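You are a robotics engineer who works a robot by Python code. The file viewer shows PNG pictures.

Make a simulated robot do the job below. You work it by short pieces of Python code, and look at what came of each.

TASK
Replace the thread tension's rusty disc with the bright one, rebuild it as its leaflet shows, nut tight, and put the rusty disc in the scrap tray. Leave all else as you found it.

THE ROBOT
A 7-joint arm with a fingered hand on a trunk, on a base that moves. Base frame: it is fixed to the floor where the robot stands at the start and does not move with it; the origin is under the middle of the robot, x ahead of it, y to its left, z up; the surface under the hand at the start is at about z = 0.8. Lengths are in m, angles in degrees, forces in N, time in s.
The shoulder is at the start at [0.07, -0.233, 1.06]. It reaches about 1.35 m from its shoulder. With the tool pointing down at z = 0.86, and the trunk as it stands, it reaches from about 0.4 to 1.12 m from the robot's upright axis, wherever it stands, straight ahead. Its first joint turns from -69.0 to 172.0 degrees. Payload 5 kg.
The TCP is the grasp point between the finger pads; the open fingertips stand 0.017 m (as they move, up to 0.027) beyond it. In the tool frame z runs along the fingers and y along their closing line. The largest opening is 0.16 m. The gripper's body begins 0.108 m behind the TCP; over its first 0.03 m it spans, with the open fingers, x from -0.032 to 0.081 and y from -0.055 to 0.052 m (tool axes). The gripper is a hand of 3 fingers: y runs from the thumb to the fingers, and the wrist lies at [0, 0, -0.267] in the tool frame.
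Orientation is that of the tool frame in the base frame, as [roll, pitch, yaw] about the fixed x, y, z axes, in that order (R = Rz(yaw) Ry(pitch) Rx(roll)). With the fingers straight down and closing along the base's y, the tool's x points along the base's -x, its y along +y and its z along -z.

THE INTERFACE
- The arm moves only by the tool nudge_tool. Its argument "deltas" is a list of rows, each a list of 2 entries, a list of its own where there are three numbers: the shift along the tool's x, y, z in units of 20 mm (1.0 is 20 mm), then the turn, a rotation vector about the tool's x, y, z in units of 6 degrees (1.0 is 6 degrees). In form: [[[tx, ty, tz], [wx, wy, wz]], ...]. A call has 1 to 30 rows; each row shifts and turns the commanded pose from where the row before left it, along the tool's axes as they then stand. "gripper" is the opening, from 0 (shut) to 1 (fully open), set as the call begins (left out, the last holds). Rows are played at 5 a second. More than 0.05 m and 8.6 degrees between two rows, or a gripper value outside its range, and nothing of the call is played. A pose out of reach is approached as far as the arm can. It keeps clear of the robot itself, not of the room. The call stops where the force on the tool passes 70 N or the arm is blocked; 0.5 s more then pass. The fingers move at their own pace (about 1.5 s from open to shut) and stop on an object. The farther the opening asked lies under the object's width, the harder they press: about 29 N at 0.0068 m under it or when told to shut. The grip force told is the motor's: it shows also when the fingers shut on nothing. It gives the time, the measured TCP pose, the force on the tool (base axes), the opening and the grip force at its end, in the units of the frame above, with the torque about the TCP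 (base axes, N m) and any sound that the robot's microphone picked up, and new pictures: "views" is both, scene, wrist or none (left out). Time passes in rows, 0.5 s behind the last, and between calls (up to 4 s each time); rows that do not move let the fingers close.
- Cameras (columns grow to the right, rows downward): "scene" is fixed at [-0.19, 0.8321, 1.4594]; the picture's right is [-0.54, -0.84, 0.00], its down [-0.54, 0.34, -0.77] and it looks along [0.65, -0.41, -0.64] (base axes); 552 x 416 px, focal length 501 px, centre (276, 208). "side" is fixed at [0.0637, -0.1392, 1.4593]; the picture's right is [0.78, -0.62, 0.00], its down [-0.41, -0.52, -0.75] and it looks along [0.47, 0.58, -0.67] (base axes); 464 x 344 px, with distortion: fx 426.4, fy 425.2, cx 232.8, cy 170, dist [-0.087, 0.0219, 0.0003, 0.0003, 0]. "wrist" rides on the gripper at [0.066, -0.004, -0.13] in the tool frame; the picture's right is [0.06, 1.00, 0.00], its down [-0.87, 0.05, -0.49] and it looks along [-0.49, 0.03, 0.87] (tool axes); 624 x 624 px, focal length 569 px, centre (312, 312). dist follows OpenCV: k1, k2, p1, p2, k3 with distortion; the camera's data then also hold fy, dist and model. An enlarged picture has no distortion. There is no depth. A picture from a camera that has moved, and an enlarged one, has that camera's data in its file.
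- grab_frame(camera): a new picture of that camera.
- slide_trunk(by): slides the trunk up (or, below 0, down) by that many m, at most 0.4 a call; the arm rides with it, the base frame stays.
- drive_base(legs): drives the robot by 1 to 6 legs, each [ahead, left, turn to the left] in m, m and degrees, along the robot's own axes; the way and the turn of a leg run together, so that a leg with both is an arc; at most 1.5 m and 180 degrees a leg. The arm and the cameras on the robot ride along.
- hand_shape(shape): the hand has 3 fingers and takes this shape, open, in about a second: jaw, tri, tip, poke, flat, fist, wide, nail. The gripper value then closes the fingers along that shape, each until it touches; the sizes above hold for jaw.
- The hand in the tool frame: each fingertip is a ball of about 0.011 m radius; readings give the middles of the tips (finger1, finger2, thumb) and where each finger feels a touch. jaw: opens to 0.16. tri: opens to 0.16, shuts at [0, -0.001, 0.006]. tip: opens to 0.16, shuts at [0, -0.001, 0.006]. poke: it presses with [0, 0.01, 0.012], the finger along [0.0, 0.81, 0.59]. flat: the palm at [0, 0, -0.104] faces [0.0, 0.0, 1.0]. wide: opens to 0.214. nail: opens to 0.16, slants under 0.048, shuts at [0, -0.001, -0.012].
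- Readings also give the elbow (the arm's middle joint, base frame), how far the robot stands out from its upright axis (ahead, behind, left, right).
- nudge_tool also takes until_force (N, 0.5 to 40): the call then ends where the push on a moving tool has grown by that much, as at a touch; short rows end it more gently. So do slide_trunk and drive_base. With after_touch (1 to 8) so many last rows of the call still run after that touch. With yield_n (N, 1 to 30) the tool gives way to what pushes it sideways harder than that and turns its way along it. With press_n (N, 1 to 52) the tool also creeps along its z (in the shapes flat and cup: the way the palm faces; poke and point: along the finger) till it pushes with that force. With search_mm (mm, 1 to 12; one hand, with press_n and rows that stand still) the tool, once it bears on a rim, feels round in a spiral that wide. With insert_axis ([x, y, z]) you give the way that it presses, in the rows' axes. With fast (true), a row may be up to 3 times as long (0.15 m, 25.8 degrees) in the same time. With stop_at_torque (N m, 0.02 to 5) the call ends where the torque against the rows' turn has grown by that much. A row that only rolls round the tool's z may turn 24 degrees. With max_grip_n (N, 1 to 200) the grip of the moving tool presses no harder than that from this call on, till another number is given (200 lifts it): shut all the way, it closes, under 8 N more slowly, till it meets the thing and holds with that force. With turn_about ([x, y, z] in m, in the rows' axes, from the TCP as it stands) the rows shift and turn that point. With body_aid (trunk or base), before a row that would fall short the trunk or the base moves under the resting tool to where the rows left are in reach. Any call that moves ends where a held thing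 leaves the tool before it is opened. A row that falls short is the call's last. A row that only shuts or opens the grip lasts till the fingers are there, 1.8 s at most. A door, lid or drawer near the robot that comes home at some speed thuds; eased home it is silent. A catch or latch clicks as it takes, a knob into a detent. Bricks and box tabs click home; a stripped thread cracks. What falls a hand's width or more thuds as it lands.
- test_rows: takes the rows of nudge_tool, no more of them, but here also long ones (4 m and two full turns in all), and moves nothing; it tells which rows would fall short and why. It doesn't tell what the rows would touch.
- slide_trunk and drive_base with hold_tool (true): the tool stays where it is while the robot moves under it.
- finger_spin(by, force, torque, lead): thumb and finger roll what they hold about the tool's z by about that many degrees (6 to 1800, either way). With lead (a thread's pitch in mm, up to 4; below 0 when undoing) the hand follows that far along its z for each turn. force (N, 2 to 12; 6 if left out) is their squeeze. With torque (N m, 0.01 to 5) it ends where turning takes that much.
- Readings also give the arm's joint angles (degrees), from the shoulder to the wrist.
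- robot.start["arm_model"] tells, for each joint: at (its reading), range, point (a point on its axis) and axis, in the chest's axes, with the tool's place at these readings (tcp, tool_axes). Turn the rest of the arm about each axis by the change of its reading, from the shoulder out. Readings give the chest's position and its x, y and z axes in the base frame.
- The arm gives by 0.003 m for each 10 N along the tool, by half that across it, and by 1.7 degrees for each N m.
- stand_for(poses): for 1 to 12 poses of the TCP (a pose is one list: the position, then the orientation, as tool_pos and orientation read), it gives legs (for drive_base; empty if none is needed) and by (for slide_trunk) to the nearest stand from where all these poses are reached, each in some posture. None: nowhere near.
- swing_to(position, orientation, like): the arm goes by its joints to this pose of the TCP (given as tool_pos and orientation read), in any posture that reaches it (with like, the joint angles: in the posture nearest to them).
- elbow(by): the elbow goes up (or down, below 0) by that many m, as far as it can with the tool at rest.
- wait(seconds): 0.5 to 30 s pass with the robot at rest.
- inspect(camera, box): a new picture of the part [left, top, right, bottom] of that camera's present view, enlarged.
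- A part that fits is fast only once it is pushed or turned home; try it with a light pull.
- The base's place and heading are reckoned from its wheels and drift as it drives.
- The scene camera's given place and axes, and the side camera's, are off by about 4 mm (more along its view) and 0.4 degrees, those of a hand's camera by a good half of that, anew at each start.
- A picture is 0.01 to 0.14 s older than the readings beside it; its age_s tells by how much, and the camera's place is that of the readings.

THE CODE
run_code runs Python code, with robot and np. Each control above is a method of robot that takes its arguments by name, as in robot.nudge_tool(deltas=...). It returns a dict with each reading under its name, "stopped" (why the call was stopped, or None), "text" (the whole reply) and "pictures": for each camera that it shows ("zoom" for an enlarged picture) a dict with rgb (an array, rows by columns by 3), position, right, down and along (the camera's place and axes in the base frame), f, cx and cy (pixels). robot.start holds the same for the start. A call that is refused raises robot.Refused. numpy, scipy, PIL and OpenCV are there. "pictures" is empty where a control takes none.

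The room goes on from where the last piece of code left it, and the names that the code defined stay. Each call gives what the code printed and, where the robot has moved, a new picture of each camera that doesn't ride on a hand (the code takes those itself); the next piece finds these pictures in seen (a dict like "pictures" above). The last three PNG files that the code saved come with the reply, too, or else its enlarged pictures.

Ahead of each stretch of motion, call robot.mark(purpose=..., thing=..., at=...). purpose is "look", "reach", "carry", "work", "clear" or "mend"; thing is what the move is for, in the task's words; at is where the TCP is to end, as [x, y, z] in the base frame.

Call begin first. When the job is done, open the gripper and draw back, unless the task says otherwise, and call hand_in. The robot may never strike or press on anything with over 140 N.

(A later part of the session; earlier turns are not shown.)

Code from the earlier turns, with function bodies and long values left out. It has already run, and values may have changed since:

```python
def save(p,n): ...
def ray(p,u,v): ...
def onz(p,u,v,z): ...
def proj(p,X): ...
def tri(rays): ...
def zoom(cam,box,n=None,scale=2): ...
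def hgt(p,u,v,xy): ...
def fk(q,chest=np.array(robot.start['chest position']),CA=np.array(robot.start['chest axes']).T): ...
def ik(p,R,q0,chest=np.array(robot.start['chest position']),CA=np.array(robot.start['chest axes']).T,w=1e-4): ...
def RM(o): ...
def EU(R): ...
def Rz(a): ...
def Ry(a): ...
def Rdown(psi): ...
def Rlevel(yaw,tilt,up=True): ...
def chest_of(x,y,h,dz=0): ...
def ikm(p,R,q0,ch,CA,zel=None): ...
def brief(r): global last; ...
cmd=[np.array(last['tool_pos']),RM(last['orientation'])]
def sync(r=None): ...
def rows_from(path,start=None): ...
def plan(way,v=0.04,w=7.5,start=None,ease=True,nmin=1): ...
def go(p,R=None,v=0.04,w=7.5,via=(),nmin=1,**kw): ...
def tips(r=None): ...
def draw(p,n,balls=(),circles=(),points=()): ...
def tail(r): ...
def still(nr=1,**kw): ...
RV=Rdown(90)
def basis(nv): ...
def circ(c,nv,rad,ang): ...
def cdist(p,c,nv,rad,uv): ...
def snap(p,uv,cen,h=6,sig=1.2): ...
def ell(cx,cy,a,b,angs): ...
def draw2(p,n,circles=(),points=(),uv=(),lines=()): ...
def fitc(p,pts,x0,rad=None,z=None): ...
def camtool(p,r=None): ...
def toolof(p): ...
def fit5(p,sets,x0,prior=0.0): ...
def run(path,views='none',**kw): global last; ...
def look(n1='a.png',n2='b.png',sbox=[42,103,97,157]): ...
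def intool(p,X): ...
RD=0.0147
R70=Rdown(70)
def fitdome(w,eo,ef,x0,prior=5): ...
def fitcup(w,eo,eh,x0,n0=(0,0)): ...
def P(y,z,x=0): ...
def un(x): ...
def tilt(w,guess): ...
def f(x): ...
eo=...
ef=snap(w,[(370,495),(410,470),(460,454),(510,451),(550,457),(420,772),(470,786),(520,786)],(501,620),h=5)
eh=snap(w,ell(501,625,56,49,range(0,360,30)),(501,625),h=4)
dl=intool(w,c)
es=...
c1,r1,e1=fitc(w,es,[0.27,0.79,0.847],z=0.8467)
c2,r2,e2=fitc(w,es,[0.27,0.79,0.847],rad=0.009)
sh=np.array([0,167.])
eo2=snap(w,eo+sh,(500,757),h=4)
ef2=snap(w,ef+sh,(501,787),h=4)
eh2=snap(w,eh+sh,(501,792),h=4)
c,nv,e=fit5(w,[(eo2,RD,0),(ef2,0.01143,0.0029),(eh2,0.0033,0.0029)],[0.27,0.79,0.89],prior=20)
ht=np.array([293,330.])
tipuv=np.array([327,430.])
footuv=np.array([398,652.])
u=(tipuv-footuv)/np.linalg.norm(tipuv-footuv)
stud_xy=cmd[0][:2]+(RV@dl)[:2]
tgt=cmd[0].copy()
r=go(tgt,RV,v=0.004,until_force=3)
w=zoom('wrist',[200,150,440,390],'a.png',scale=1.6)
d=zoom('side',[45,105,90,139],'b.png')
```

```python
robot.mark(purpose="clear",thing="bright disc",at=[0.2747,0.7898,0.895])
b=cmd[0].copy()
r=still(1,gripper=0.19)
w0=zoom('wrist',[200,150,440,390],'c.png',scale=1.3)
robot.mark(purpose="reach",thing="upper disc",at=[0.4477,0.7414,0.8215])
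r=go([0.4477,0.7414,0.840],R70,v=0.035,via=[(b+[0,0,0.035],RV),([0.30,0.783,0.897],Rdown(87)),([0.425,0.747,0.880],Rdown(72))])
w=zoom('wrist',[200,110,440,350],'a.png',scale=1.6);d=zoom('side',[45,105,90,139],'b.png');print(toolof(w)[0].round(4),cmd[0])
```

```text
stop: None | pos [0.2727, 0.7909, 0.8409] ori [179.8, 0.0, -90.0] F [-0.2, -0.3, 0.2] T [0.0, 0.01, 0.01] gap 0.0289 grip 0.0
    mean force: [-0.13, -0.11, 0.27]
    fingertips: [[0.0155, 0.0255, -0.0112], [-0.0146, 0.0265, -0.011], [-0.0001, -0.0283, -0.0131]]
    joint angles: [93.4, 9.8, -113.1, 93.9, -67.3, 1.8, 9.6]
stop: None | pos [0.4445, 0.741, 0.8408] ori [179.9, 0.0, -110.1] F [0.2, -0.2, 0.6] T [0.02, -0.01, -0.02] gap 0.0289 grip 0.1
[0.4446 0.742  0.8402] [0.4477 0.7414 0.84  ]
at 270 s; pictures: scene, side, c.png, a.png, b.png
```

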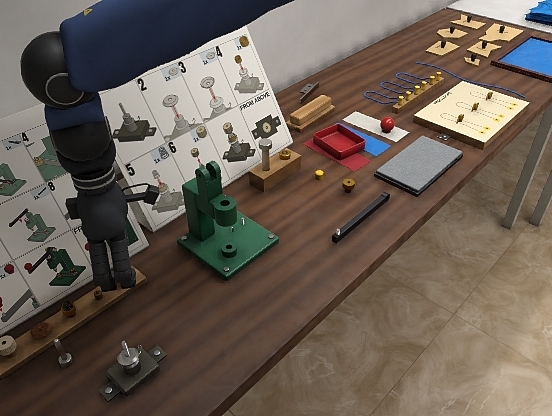

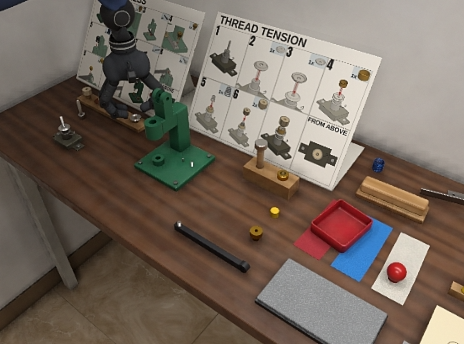

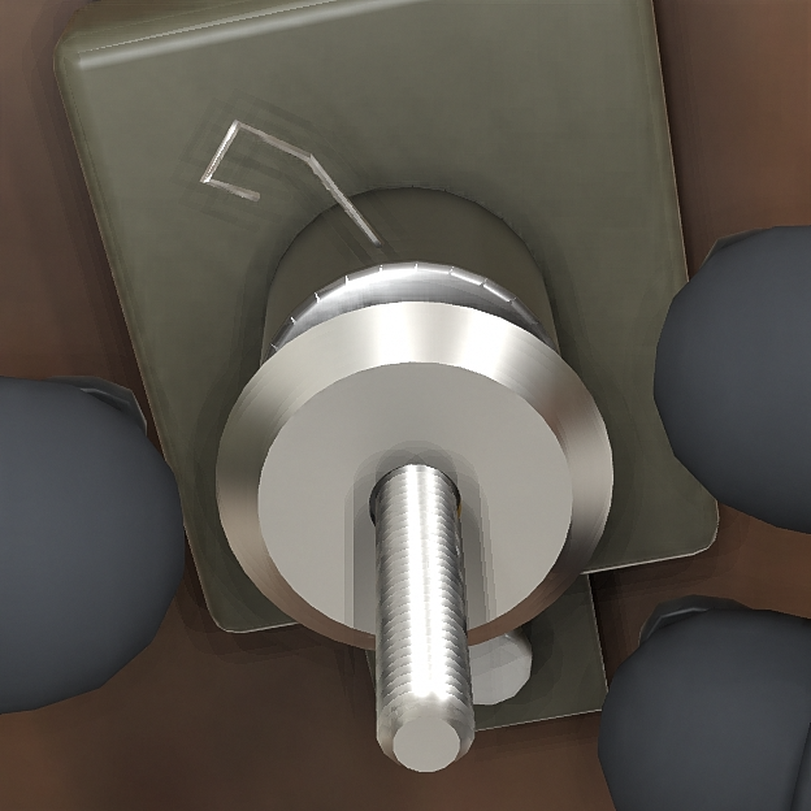

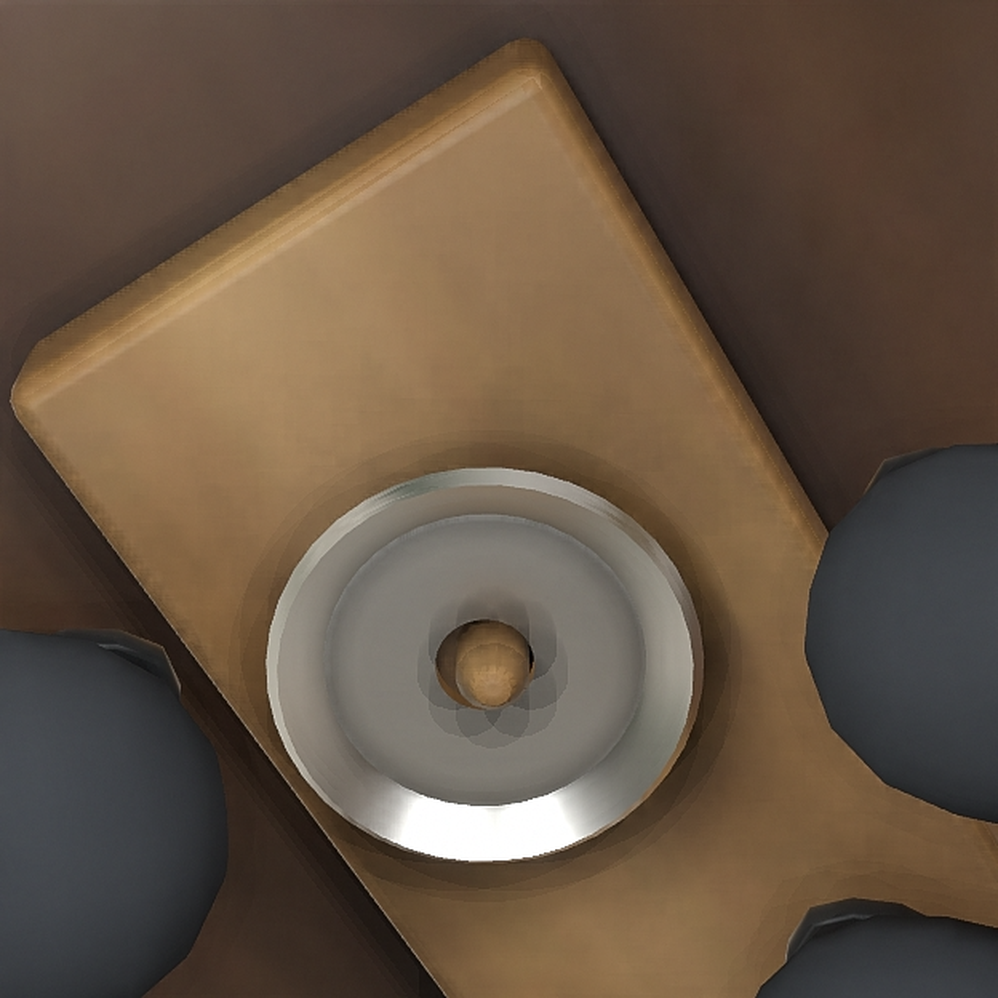

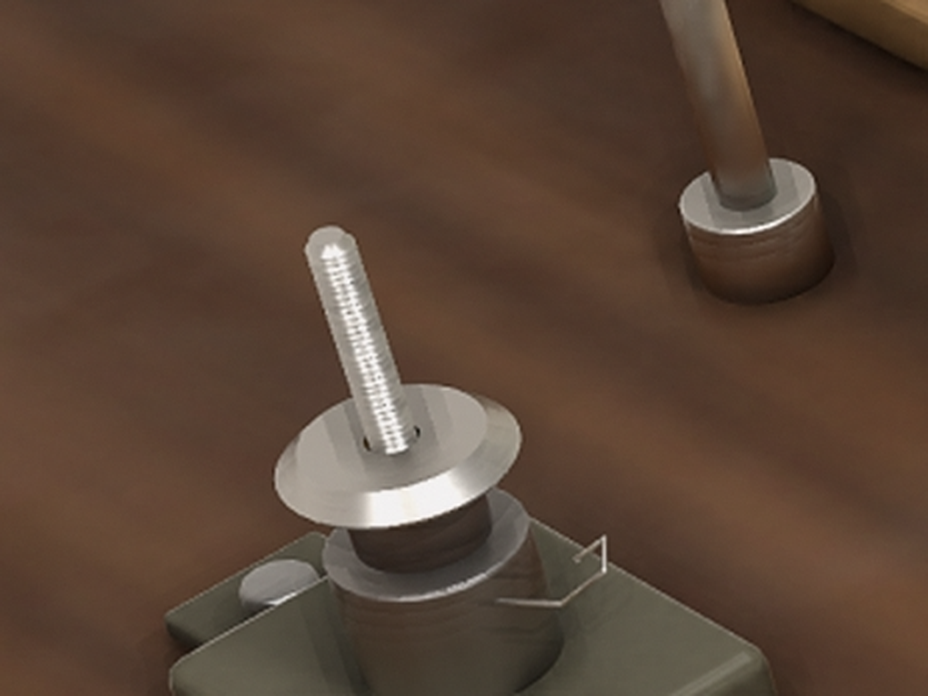

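```python
eo=snap(w,ell(485,664,218,197,range(0,360,20)),(485,664),h=6)
ef=snap(w,ell(485,660,160,145,range(0,360,24)),(485,660),h=6)
c,nv,e=fit5(w,[(eo,RD,0),(ef,0.0109,-0.0016)],[0.442,0.744,0.825],prior=50)
tl=intool(w,c);print(c.round(4),nv.round(3),e,tl.round(4))
tgt=cmd[0]+R70@np.array([tl[0]-0.0,tl[1]-0.0035,0]);tgt[2]=0.8215;print(tgt, 'by picture z',cmd[0][2]-tl[2]-0.0035)
go(tgt,R70,v=0.006)
r=still(6,gripper=0,max_grip_n=4)
w,d=look('a.png','b.png',[105,100,155,138])
```

```text
[0.4433 0.7443 0.826 ] [0.002 0.01  1.   ] 0.8891349902976257 [-0.0017  0.002   0.0142]
[0.44967968 0.74246149 0.8215    ] by picture z 0.8222806178831847
stop: None | pos [0.4487, 0.7431, 0.8205] ori [-180.0, 0.0, -110.1] F [0.5, 0.4, -0.2] T [-0.01, -0.03, -0.02] gap 0.0289 grip 0.1
stop: None | pos [0.4481, 0.7433, 0.8213] ori [-180.0, 0.1, -110.1] F [0.1, 0.7, 1.6] T [-0.01, -0.01, 0.01] gap 0.0128 grip 3.4
    mean force: [-0.22, -0.05, 0.6]
    fingertips: [[0.0152, 0.0179, -0.0119], [-0.0152, 0.0157, -0.0118], [0.0005, -0.0197, -0.0129]]
    touch: [[0.0098, 0.0103, -0.0034], [-0.009, 0.0086, -0.004], [0.0011, -0.0127, -0.0027]]
    joint angles: [90.4, 12.0, -114.5, 72.8, -66.6, 7.0, 8.3]
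tool [0.4479 0.7435 0.8206] cmd [0.4497 0.7425 0.8215]
at 274 s; pictures: scene, side, a.png, b.png
```

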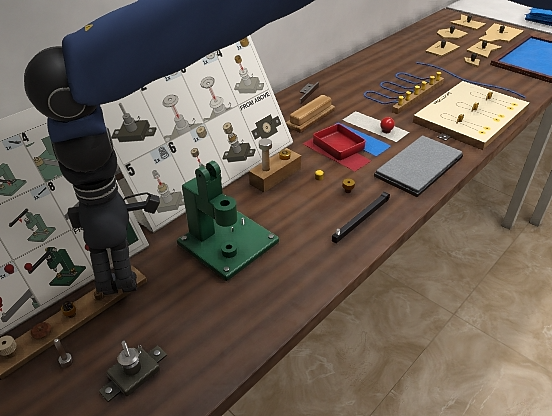

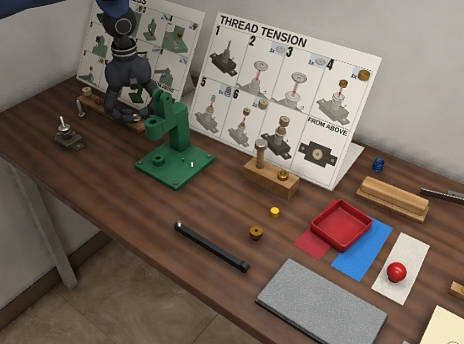

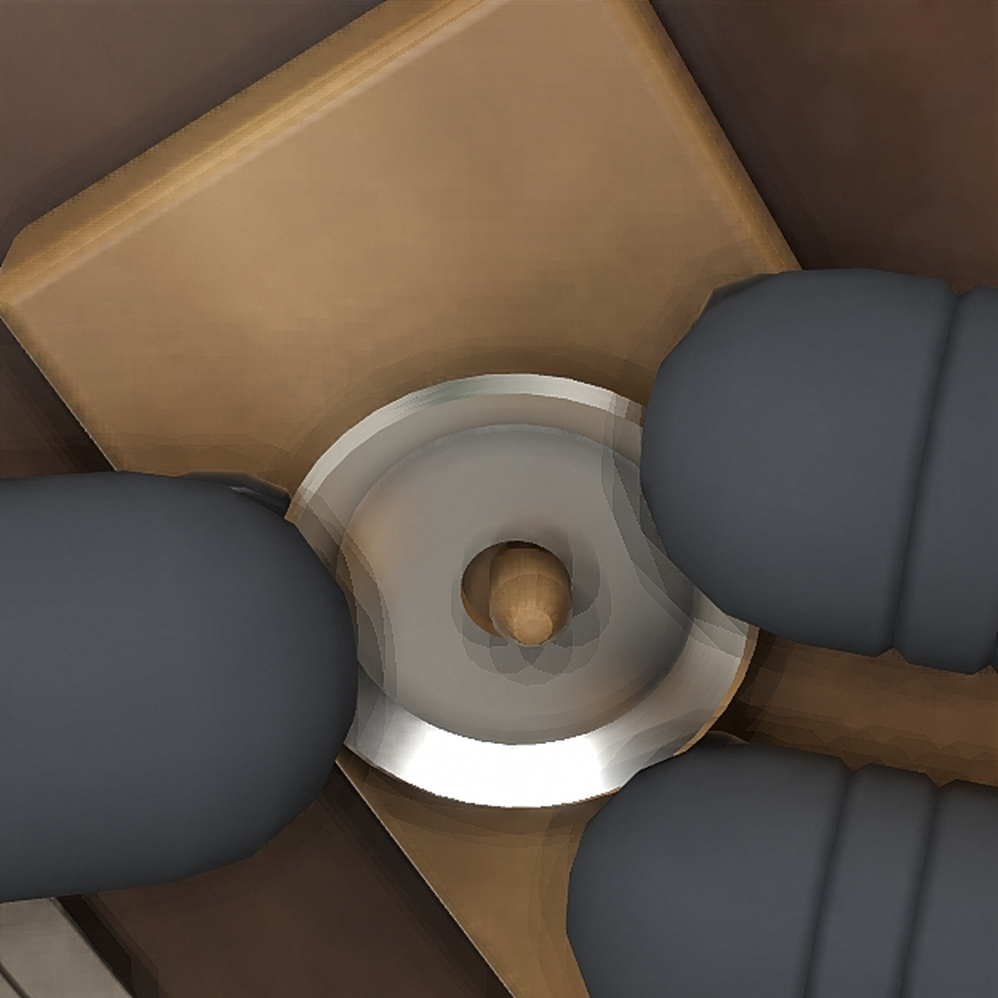

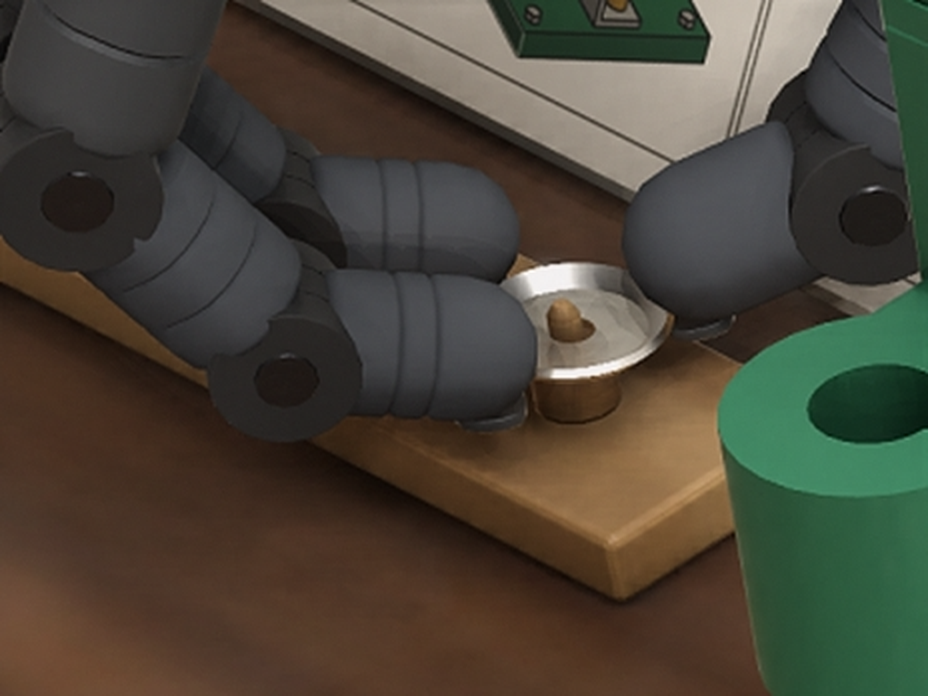

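```python
robot.mark(purpose="carry",thing="upper disc onto the stud",at=[0.2756,0.7897,0.848])
b=cmd[0].copy()
r=go([0.2756,0.7897,0.8815],RV,v=0.028,via=[(b+[0,0,0.022],R70),([0.42,0.750,0.885],Rdown(73)),([0.290,0.786,0.899],Rdown(89))])
tail(r)
w=zoom('wrist',[200,110,440,350],'a.png',scale=1.6);d=zoom('side',[45,97,90,131],'b.png');print(toolof(w)[0].round(4),cmd[0])
```

```text
stop: None | pos [0.2728, 0.7896, 0.8807] ori [180.0, -0.3, -90.3] F [0.1, 0.2, 0.5] T [-0.06, 0.0, 0.02] gap 0.0125 grip 4.0
    fingertips: [[0.0152, 0.0179, -0.0119], [-0.0152, 0.0157, -0.0118], [-0.0003, -0.021, -0.0133]]
    touch: [[0.01, 0.01, -0.003], [-0.0084, 0.0083, -0.0029], [0.0022, -0.0127, -0.002]]
    joint angles: [95.3, 10.5, -111.0, 95.4, -69.8, 3.1, 10.9]
[0.2736 0.7931 0.8806] [0.2756 0.7897 0.8815]
at 276 s; pictures: scene, side, a.png, b.png
```

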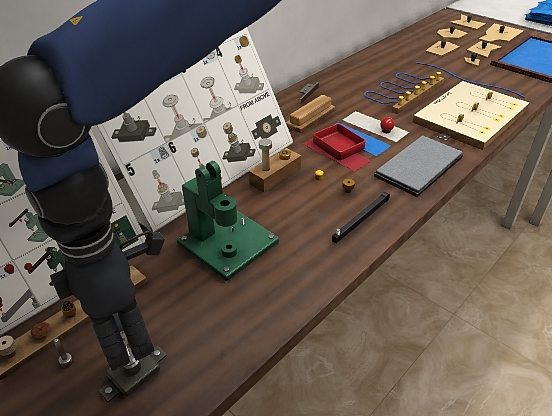

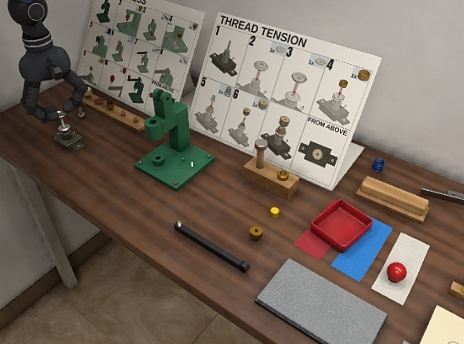

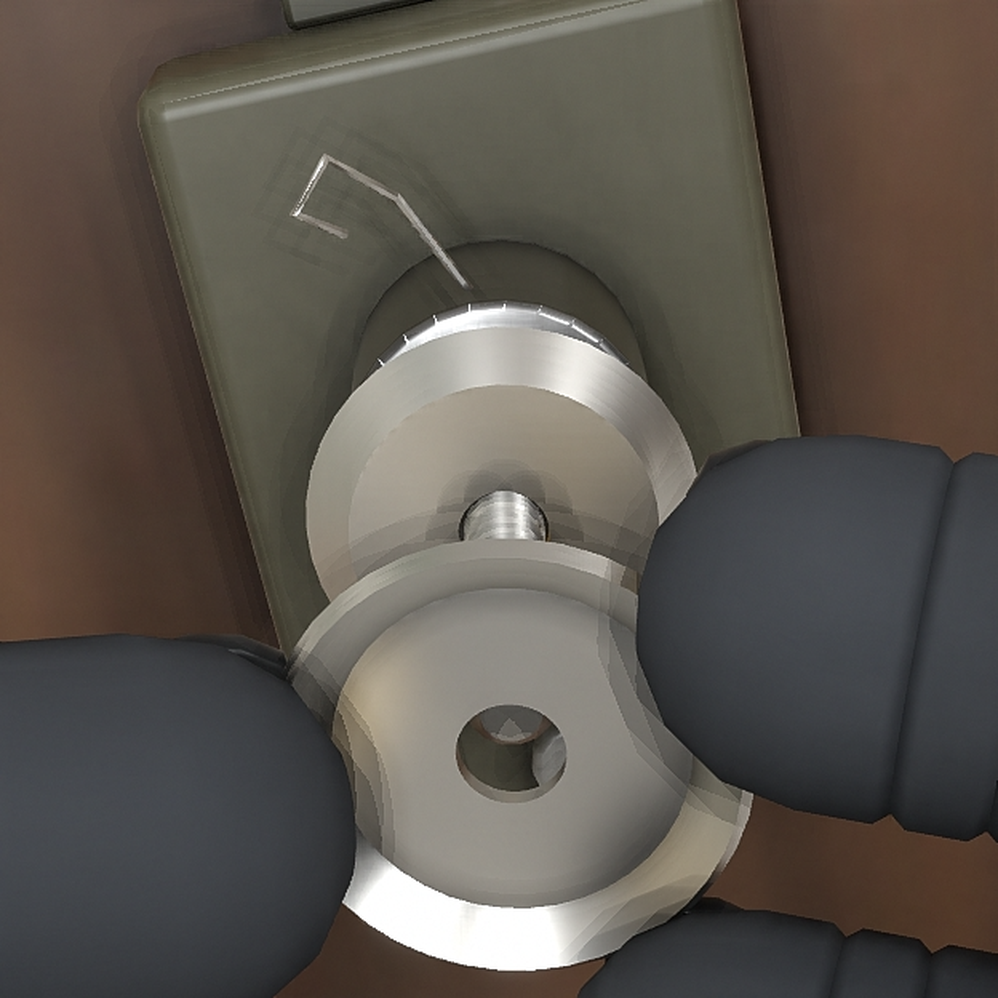

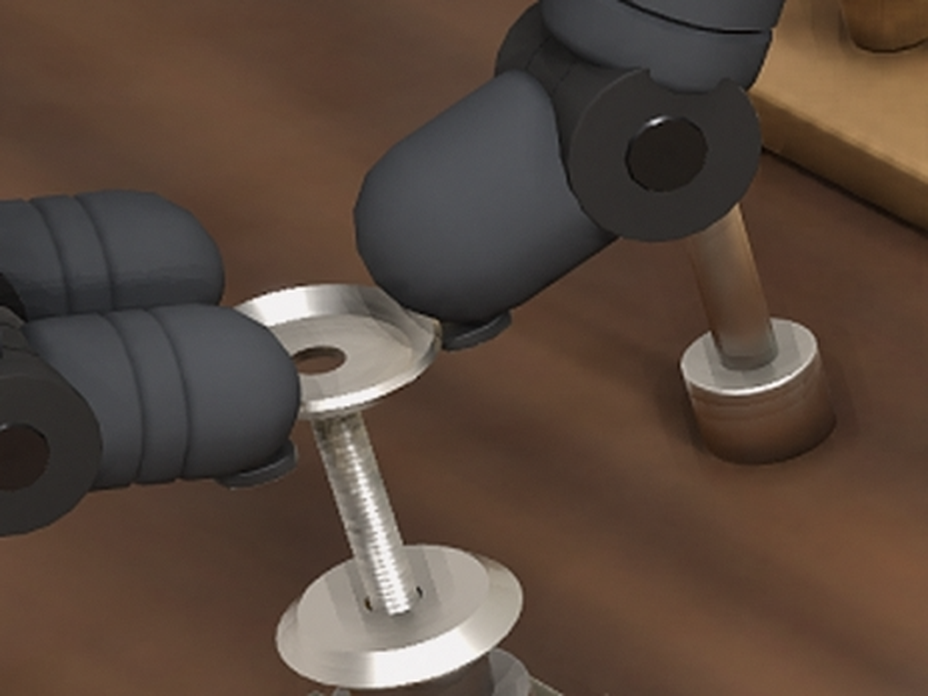

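```python
tgt=cmd[0].copy();tgt[2]=0.8474
r=go(tgt,RV,v=0.004,until_force=3)
tail(r)
w=zoom('wrist',[200,150,440,390],'a.png',scale=1.6);d=zoom('side',[45,105,90,139],'b.png');print(toolof(w)[0].round(4),cmd[0])
```

```text
stop: None | pos [0.2745, 0.7908, 0.8486] ori [179.9, -0.2, -90.3] F [-0.5, -0.2, 0.9] T [-0.01, 0.03, 0.02] gap 0.0125 grip 4.1
    fingertips: [[0.0152, 0.0179, -0.0119], [-0.0152, 0.0157, -0.0118], [0.0, -0.0193, -0.0139]]
    touch: [[0.01, 0.0104, -0.0036], [-0.0103, 0.009, -0.0034], [0.002, -0.013, -0.0032]]
    joint angles: [93.0, 10.1, -112.1, 93.8, -68.5, 1.4, 9.8]
[0.2747 0.7914 0.8462] [0.2756 0.7897 0.8474]
at 278 s; pictures: scene, side, a.png, b.png
```

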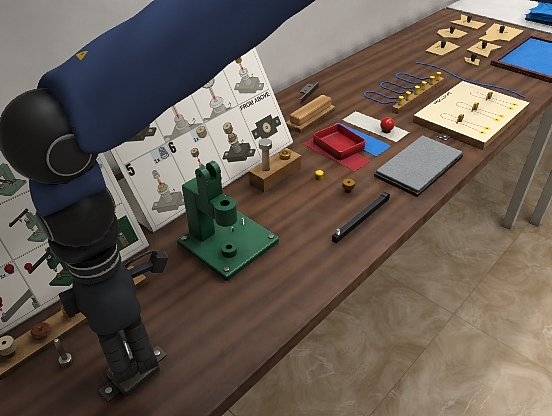

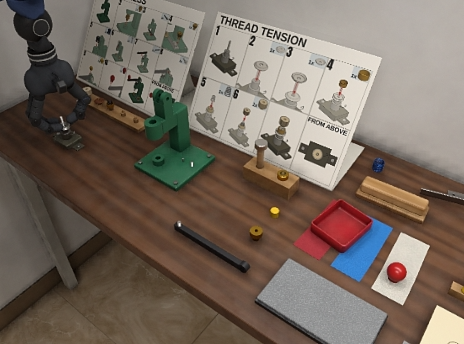

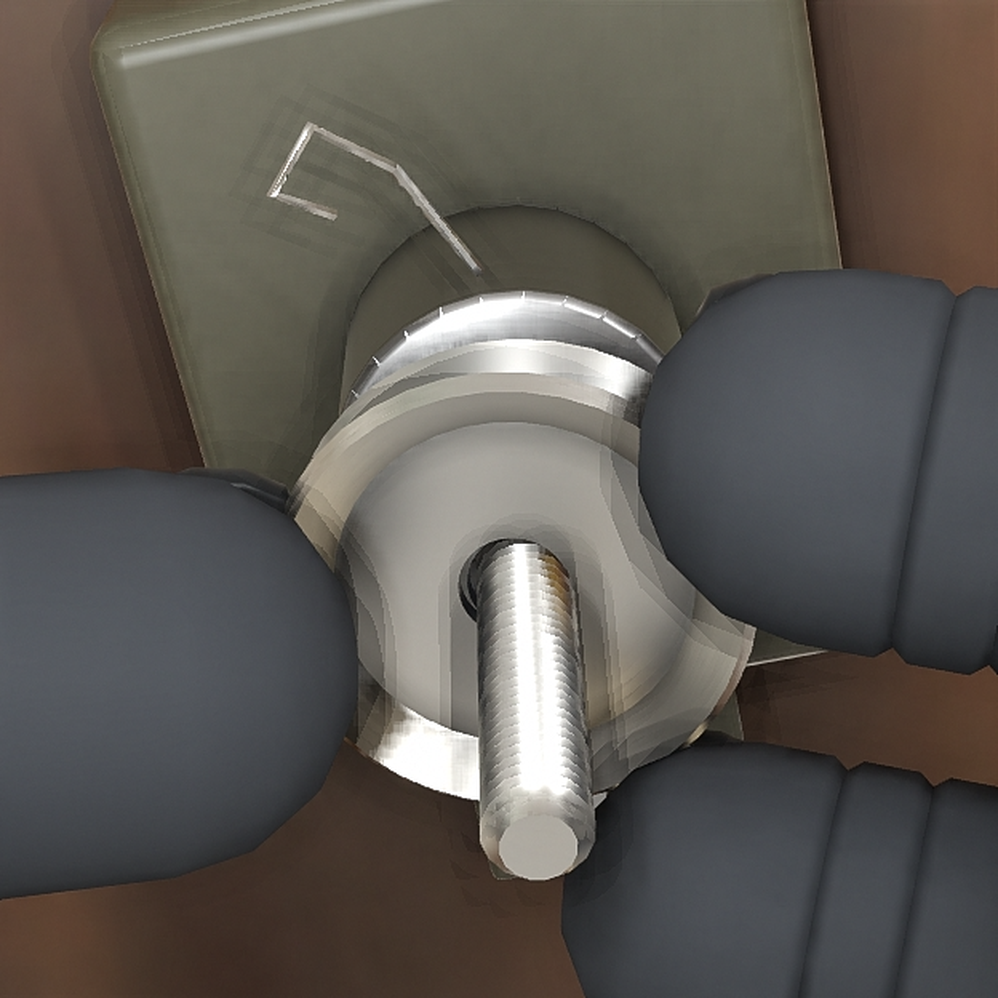

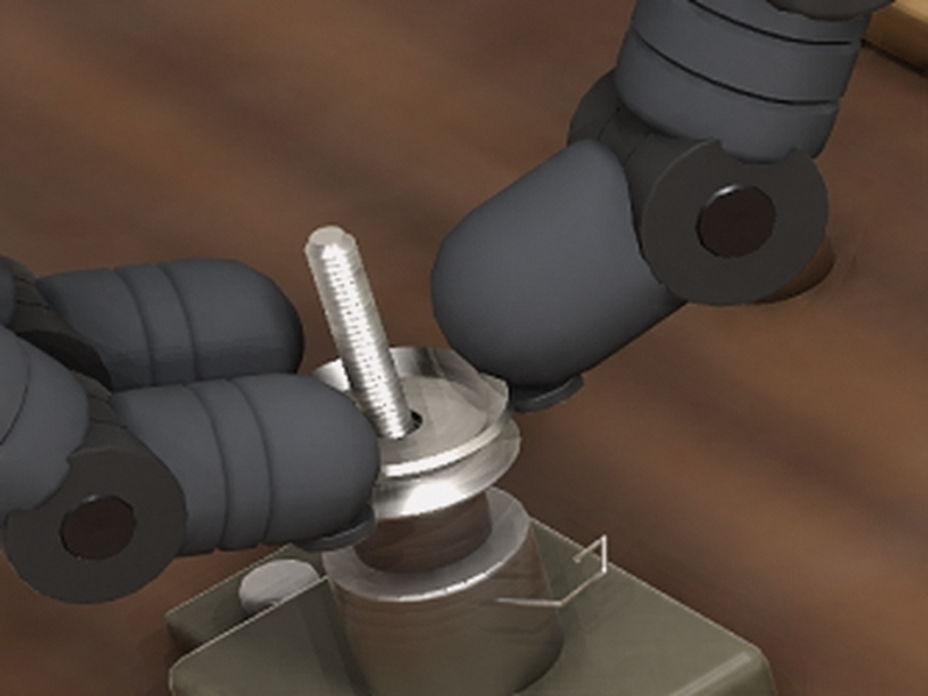

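```python
robot.mark(purpose="clear",thing="upper disc",at=[0.30,0.797,0.905])
b=cmd[0].copy()
r=still(1,gripper=0.19)
r=go([0.295,0.795,0.908],RV,v=0.03,via=[(b+[0,0,0.034],RV)])
w0=zoom('wrist',[200,60,440,300],'c.png',scale=1.3)
robot.mark(purpose="reach",thing="brass cup with the spring",at=[0.424,0.839,0.832])
r=robot.hand_shape(shape='tip');print(r['stopped'])
r=go([0.424,0.839,0.866],RV,v=0.022,via=[([0.385,0.826,0.903],RV)],gripper=0.2)
tail(r)
w=zoom('wrist',[200,110,440,350],'a.png',scale=1.6);d=zoom('side',[80,85,135,126],'b.png');print(toolof(w)[0].round(4),cmd[0])
```

```text
stop: None | pos [0.2741, 0.7903, 0.8482] ori [179.9, -0.2, -90.3] F [-0.3, 0.3, 0.0] T [0.02, 0.06, 0.02] gap 0.0287 grip 0.1
    mean force: [-0.08, -0.13, 0.22]
    fingertips: [[0.0153, 0.0252, -0.0107], [-0.0153, 0.026, -0.0108], [-0.0009, -0.0281, -0.0128]]
    joint angles: [93.0, 10.1, -112.1, 93.9, -68.5, 1.3, 9.8]
stop: None | pos [0.2938, 0.7961, 0.9078] ori [179.8, -0.1, -90.3] F [0.2, -0.2, 0.3] T [0.01, -0.02, 0.0] gap 0.0289 grip 0.2
None
stop: None | pos [0.4223, 0.8398, 0.8673] ori [179.9, -0.2, -90.3] F [-0.6, 0.1, 0.2] T [0.01, -0.01, -0.01] gap 0.0376 grip 4.3
    fingertips: [[0.0151, 0.0284, 0.0063], [-0.0155, 0.0281, 0.006], [0.0002, -0.0344, 0.0057]]
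    joint angles: [94.3, 3.1, -114.8, 68.2, -68.6, 12.7, -7.2]
[0.4216 0.8412 0.8677] [0.424 0.839 0.866]
at 283 s; pictures: scene, side, c.png, a.png, b.png
```

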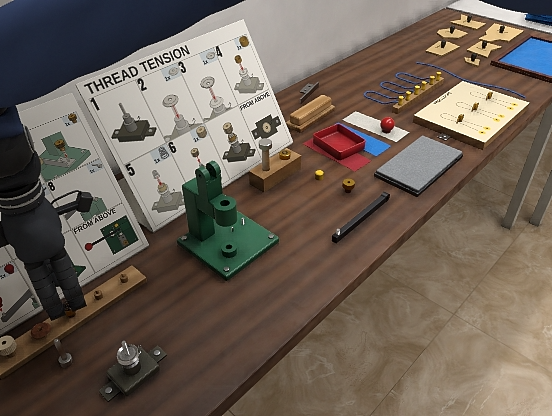

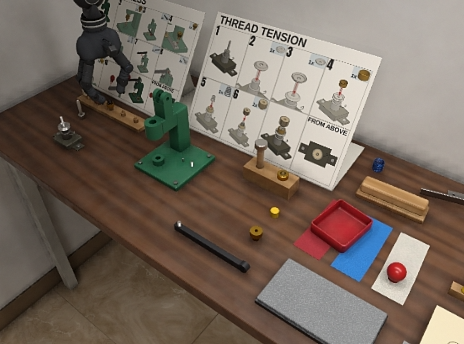

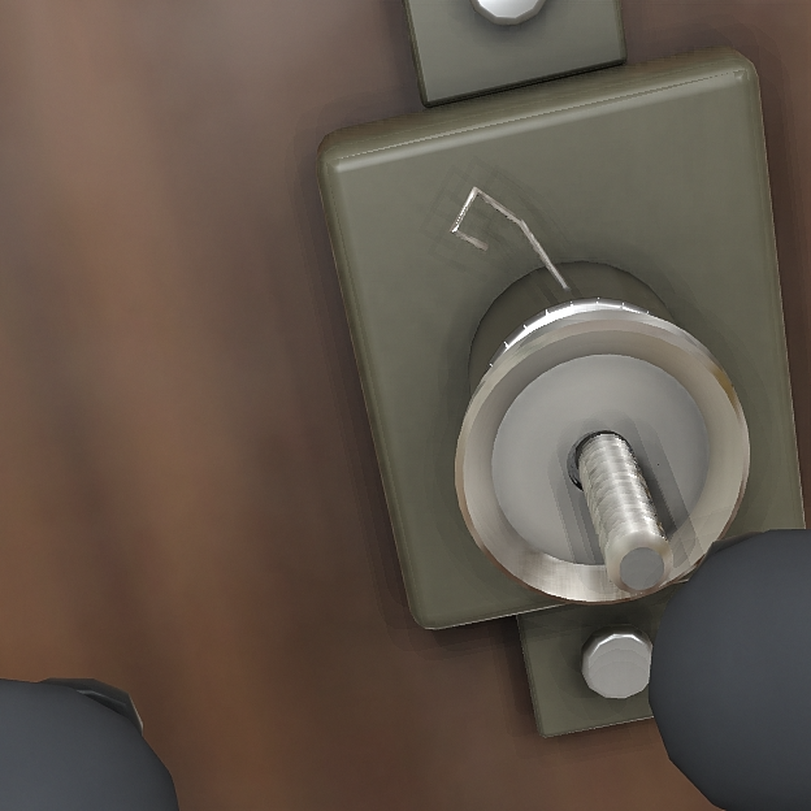

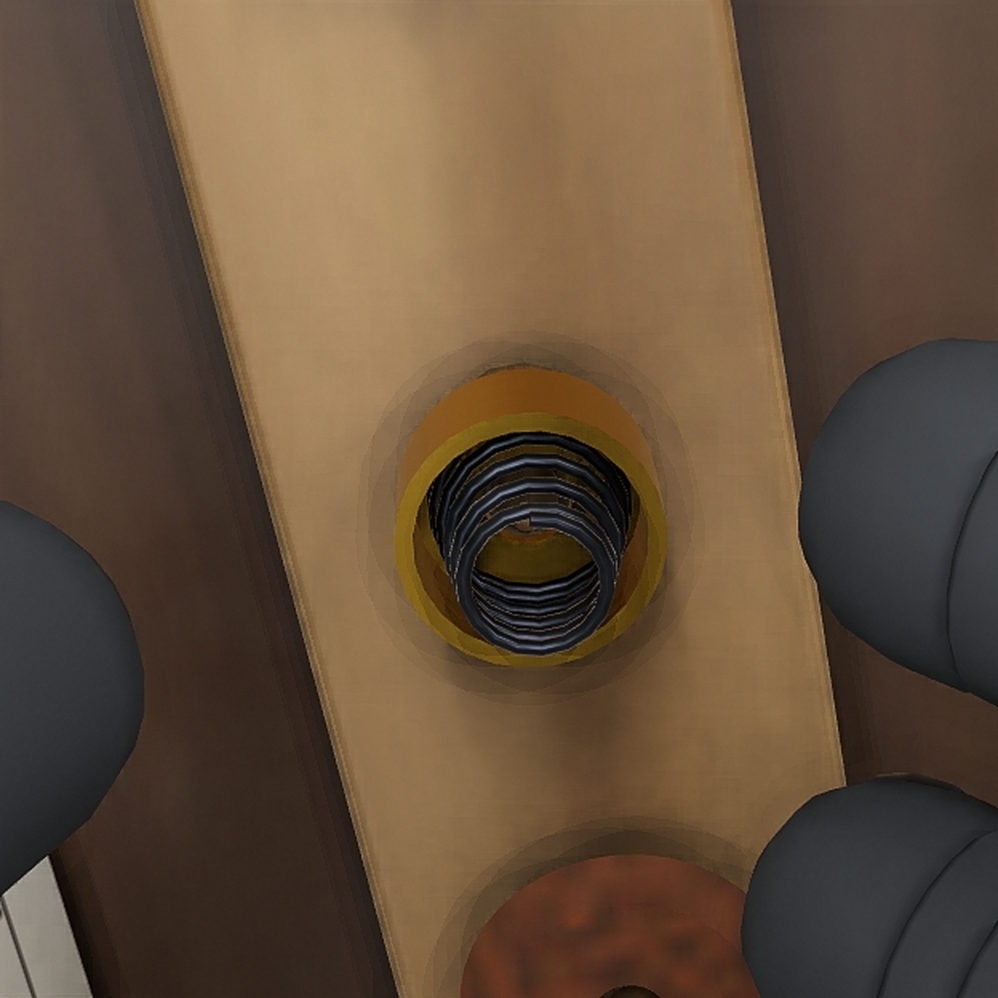

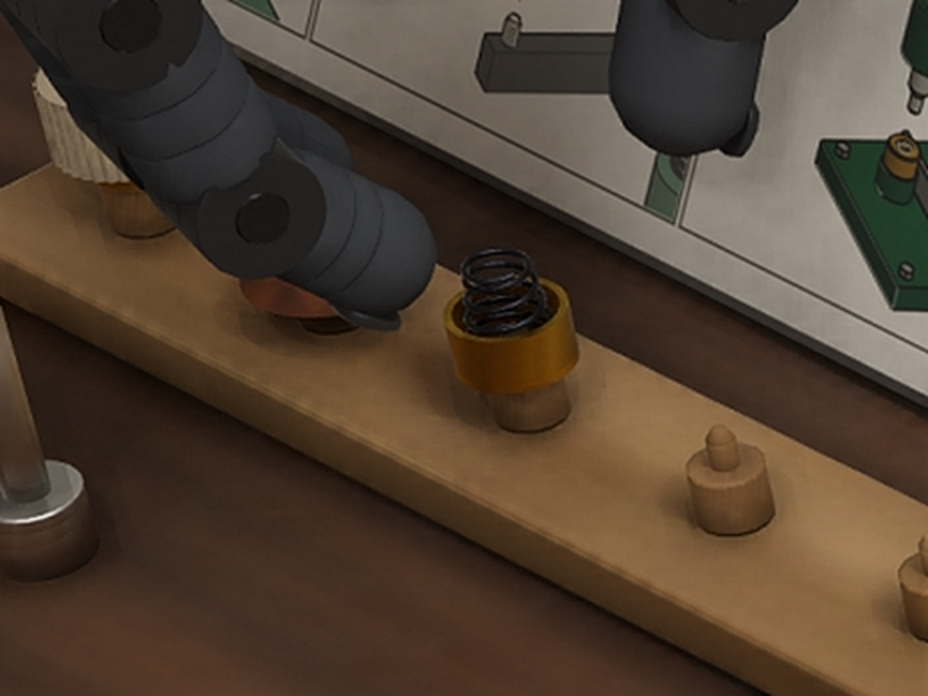

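```python
ec=snap(w,ell(531,539,136,127,[130,150,170,190,215,245,270,295,325,350,10,30,50,70,90,110]),(531,539),h=5)
c1,r1,e1=fitc(w,ec,[0.417,0.841,0.832],rad=0.010);print(c1.round(4),e1,intool(w,c1).round(4))
c2,r2,e2=fitc(w,ec,[0.417,0.841,0.832],z=0.8335);print(c2.round(4),r2,e2,intool(w,c2).round(4))
draw2(w,'c.png',circles=[(c1,[0,0,1],0.010)],uv=ec)
tl=intool(w,c2)
tgt=cmd[0]+RV@np.array([tl[0]-0.0,tl[1]-0.0050,0]);tgt[2]=0.8345;print(tgt)
go(tgt,RV,v=0.008,gripper=0.17)
r=still(6,gripper=0,max_grip_n=5)
w,d=look('a.png','b.png',[80,90,135,131])
```

```text
[0.4161 0.8405 0.8357] 0.5611130824395502 [0.0008 0.0053 0.032 ]
[0.416  0.8414 0.8335] 0.010133212288508123 0.5611130824867918 [-0.0001  0.0055  0.0342]
[0.42354632 0.83910281 0.8345    ]
stop: None | pos [0.422, 0.8407, 0.8342] ori [179.9, -0.1, -90.3] F [0.7, -0.1, -0.2] T [0.01, 0.03, -0.02] gap 0.0256 grip 0.0
stop: None | pos [0.4221, 0.8405, 0.834] ori [179.9, -0.1, -90.3] F [1.7, -0.5, 0.5] T [0.03, 0.01, 0.0] gap 0.0074 grip 5.0
    mean force: [0.52, -0.27, 0.0]
    fingertips: [[0.0153, 0.0144, 0.0074], [-0.0153, 0.014, 0.0062], [-0.0005, -0.0159, 0.0051]]
    touch: [[0.0077, 0.0108, 0.0065], [-0.0075, 0.0093, 0.0061], [0.0006, -0.0067, 0.0041]]
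    joint angles: [92.1, 2.6, -115.5, 66.8, -67.3, 11.4, -7.7]
tool [0.4218 0.8403 0.8338] cmd [0.4235 0.8391 0.8345]
at 287 s; pictures: scene, side, c.png, a.png, b.png
```

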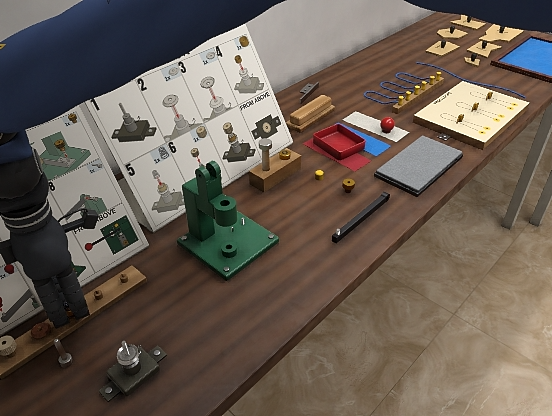

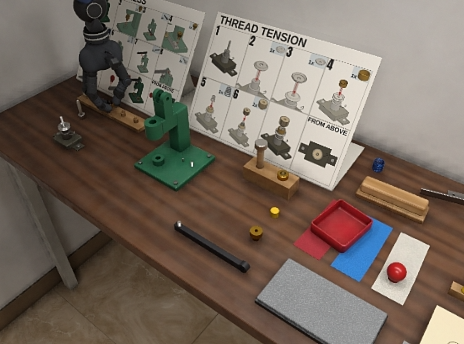

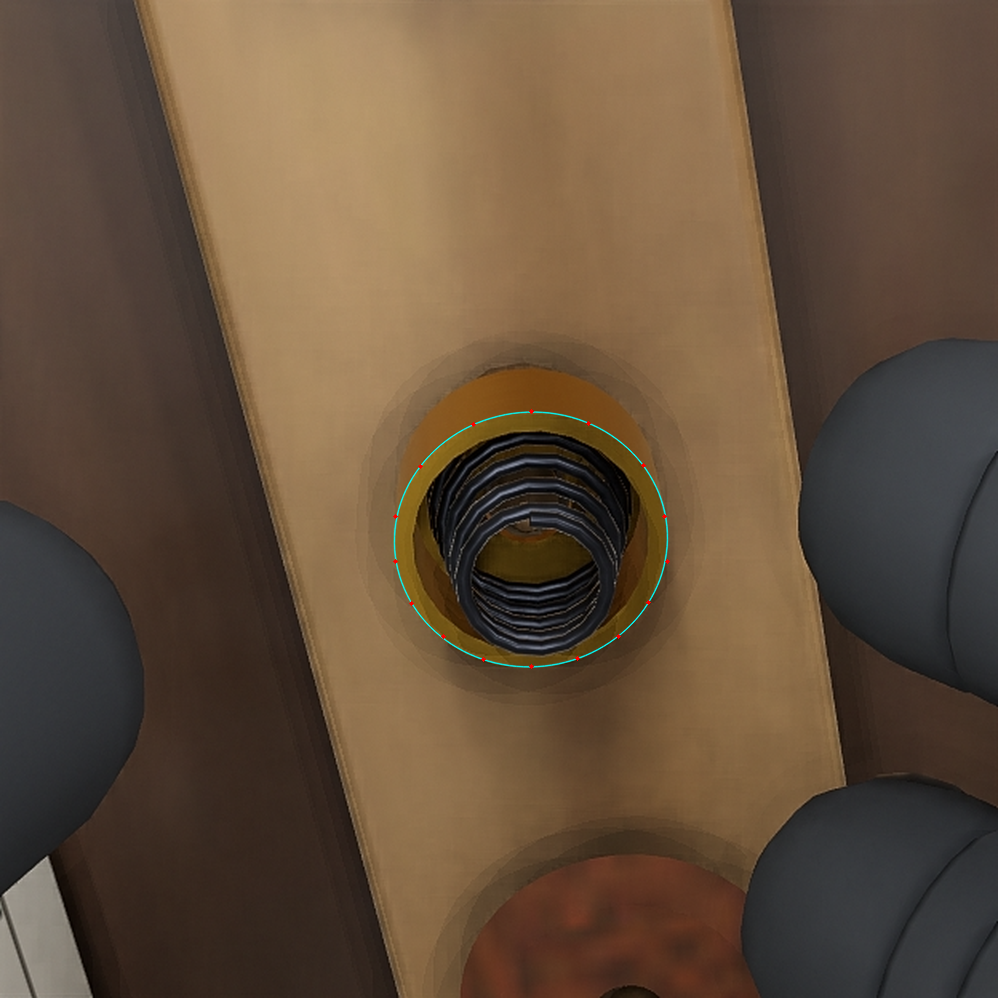

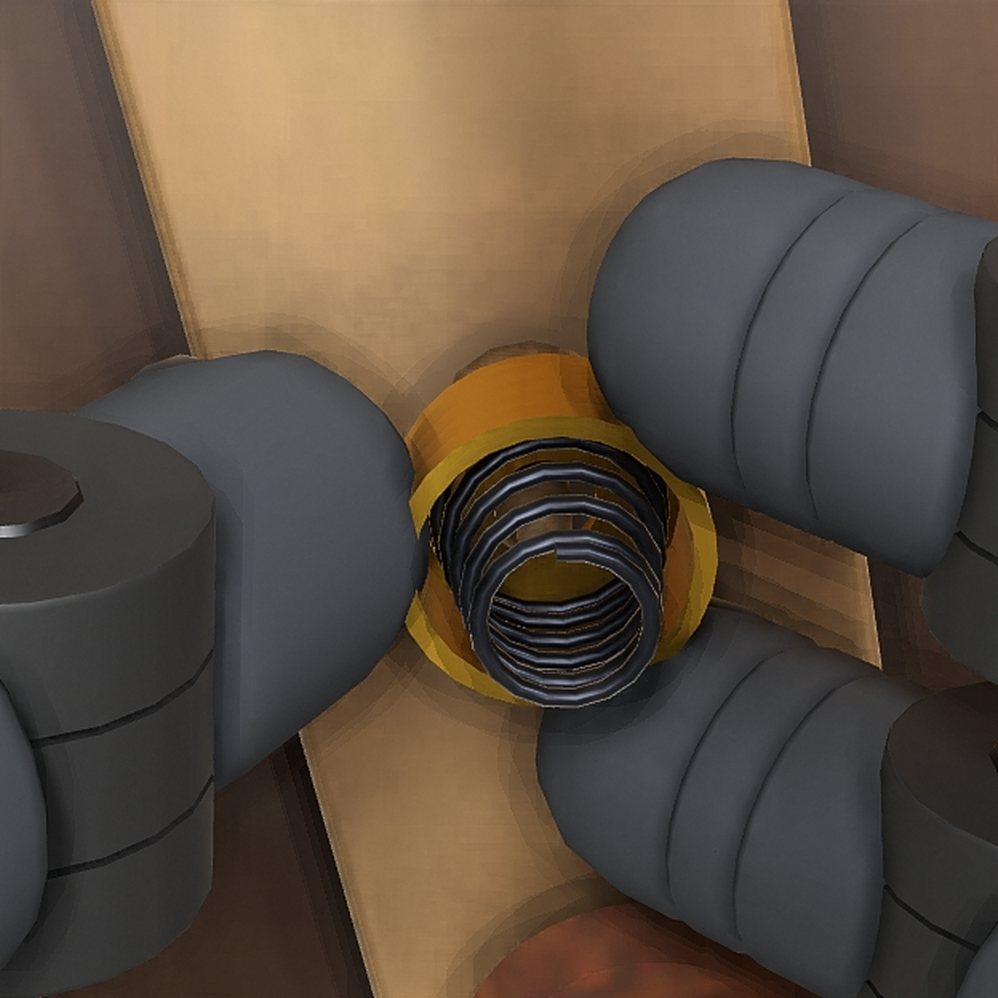

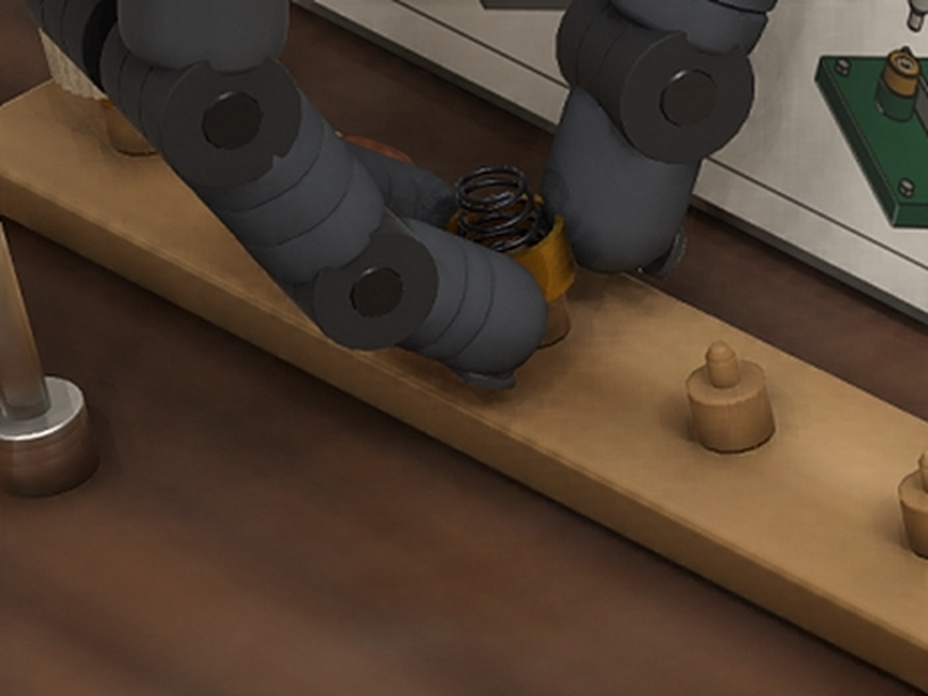

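```python
robot.mark(purpose="carry",thing="brass cup with the spring onto the stud",at=[0.278,0.789,0.866])
b=cmd[0].copy()
r=go([0.2783,0.7891,0.902],RV,v=0.025,via=[(b+[0,0,0.025],RV),([0.395,0.830,0.905],RV),([0.295,0.795,0.917],RV)])
tail(r)
w=zoom('wrist',[210,130,430,350],'a.png',scale=1.6);d=zoom('side',[42,93,90,129],'b.png');print(toolof(w)[0].round(4),cmd[0])
```

```text
stop: None | pos [0.2759, 0.7893, 0.9002] ori [-179.9, -0.1, -90.3] F [-1.0, -0.3, -0.6] T [0.0, -0.01, -0.04] gap 0.0069 grip 5.7
    fingertips: [[0.015, 0.0139, 0.0074], [-0.0149, 0.0133, 0.007], [-0.0005, -0.0159, 0.0051]]
    touch: [[0.0081, 0.0096, 0.007], [-0.008, 0.0091, 0.0055], [0.0001, -0.006, 0.0052]]
    joint angles: [98.6, 10.2, -112.7, 96.3, -68.3, 5.8, 11.8]
[0.2768 0.792  0.9002] [0.2783 0.7891 0.902 ]
at 290 s; pictures: scene, side, a.png, b.png
```

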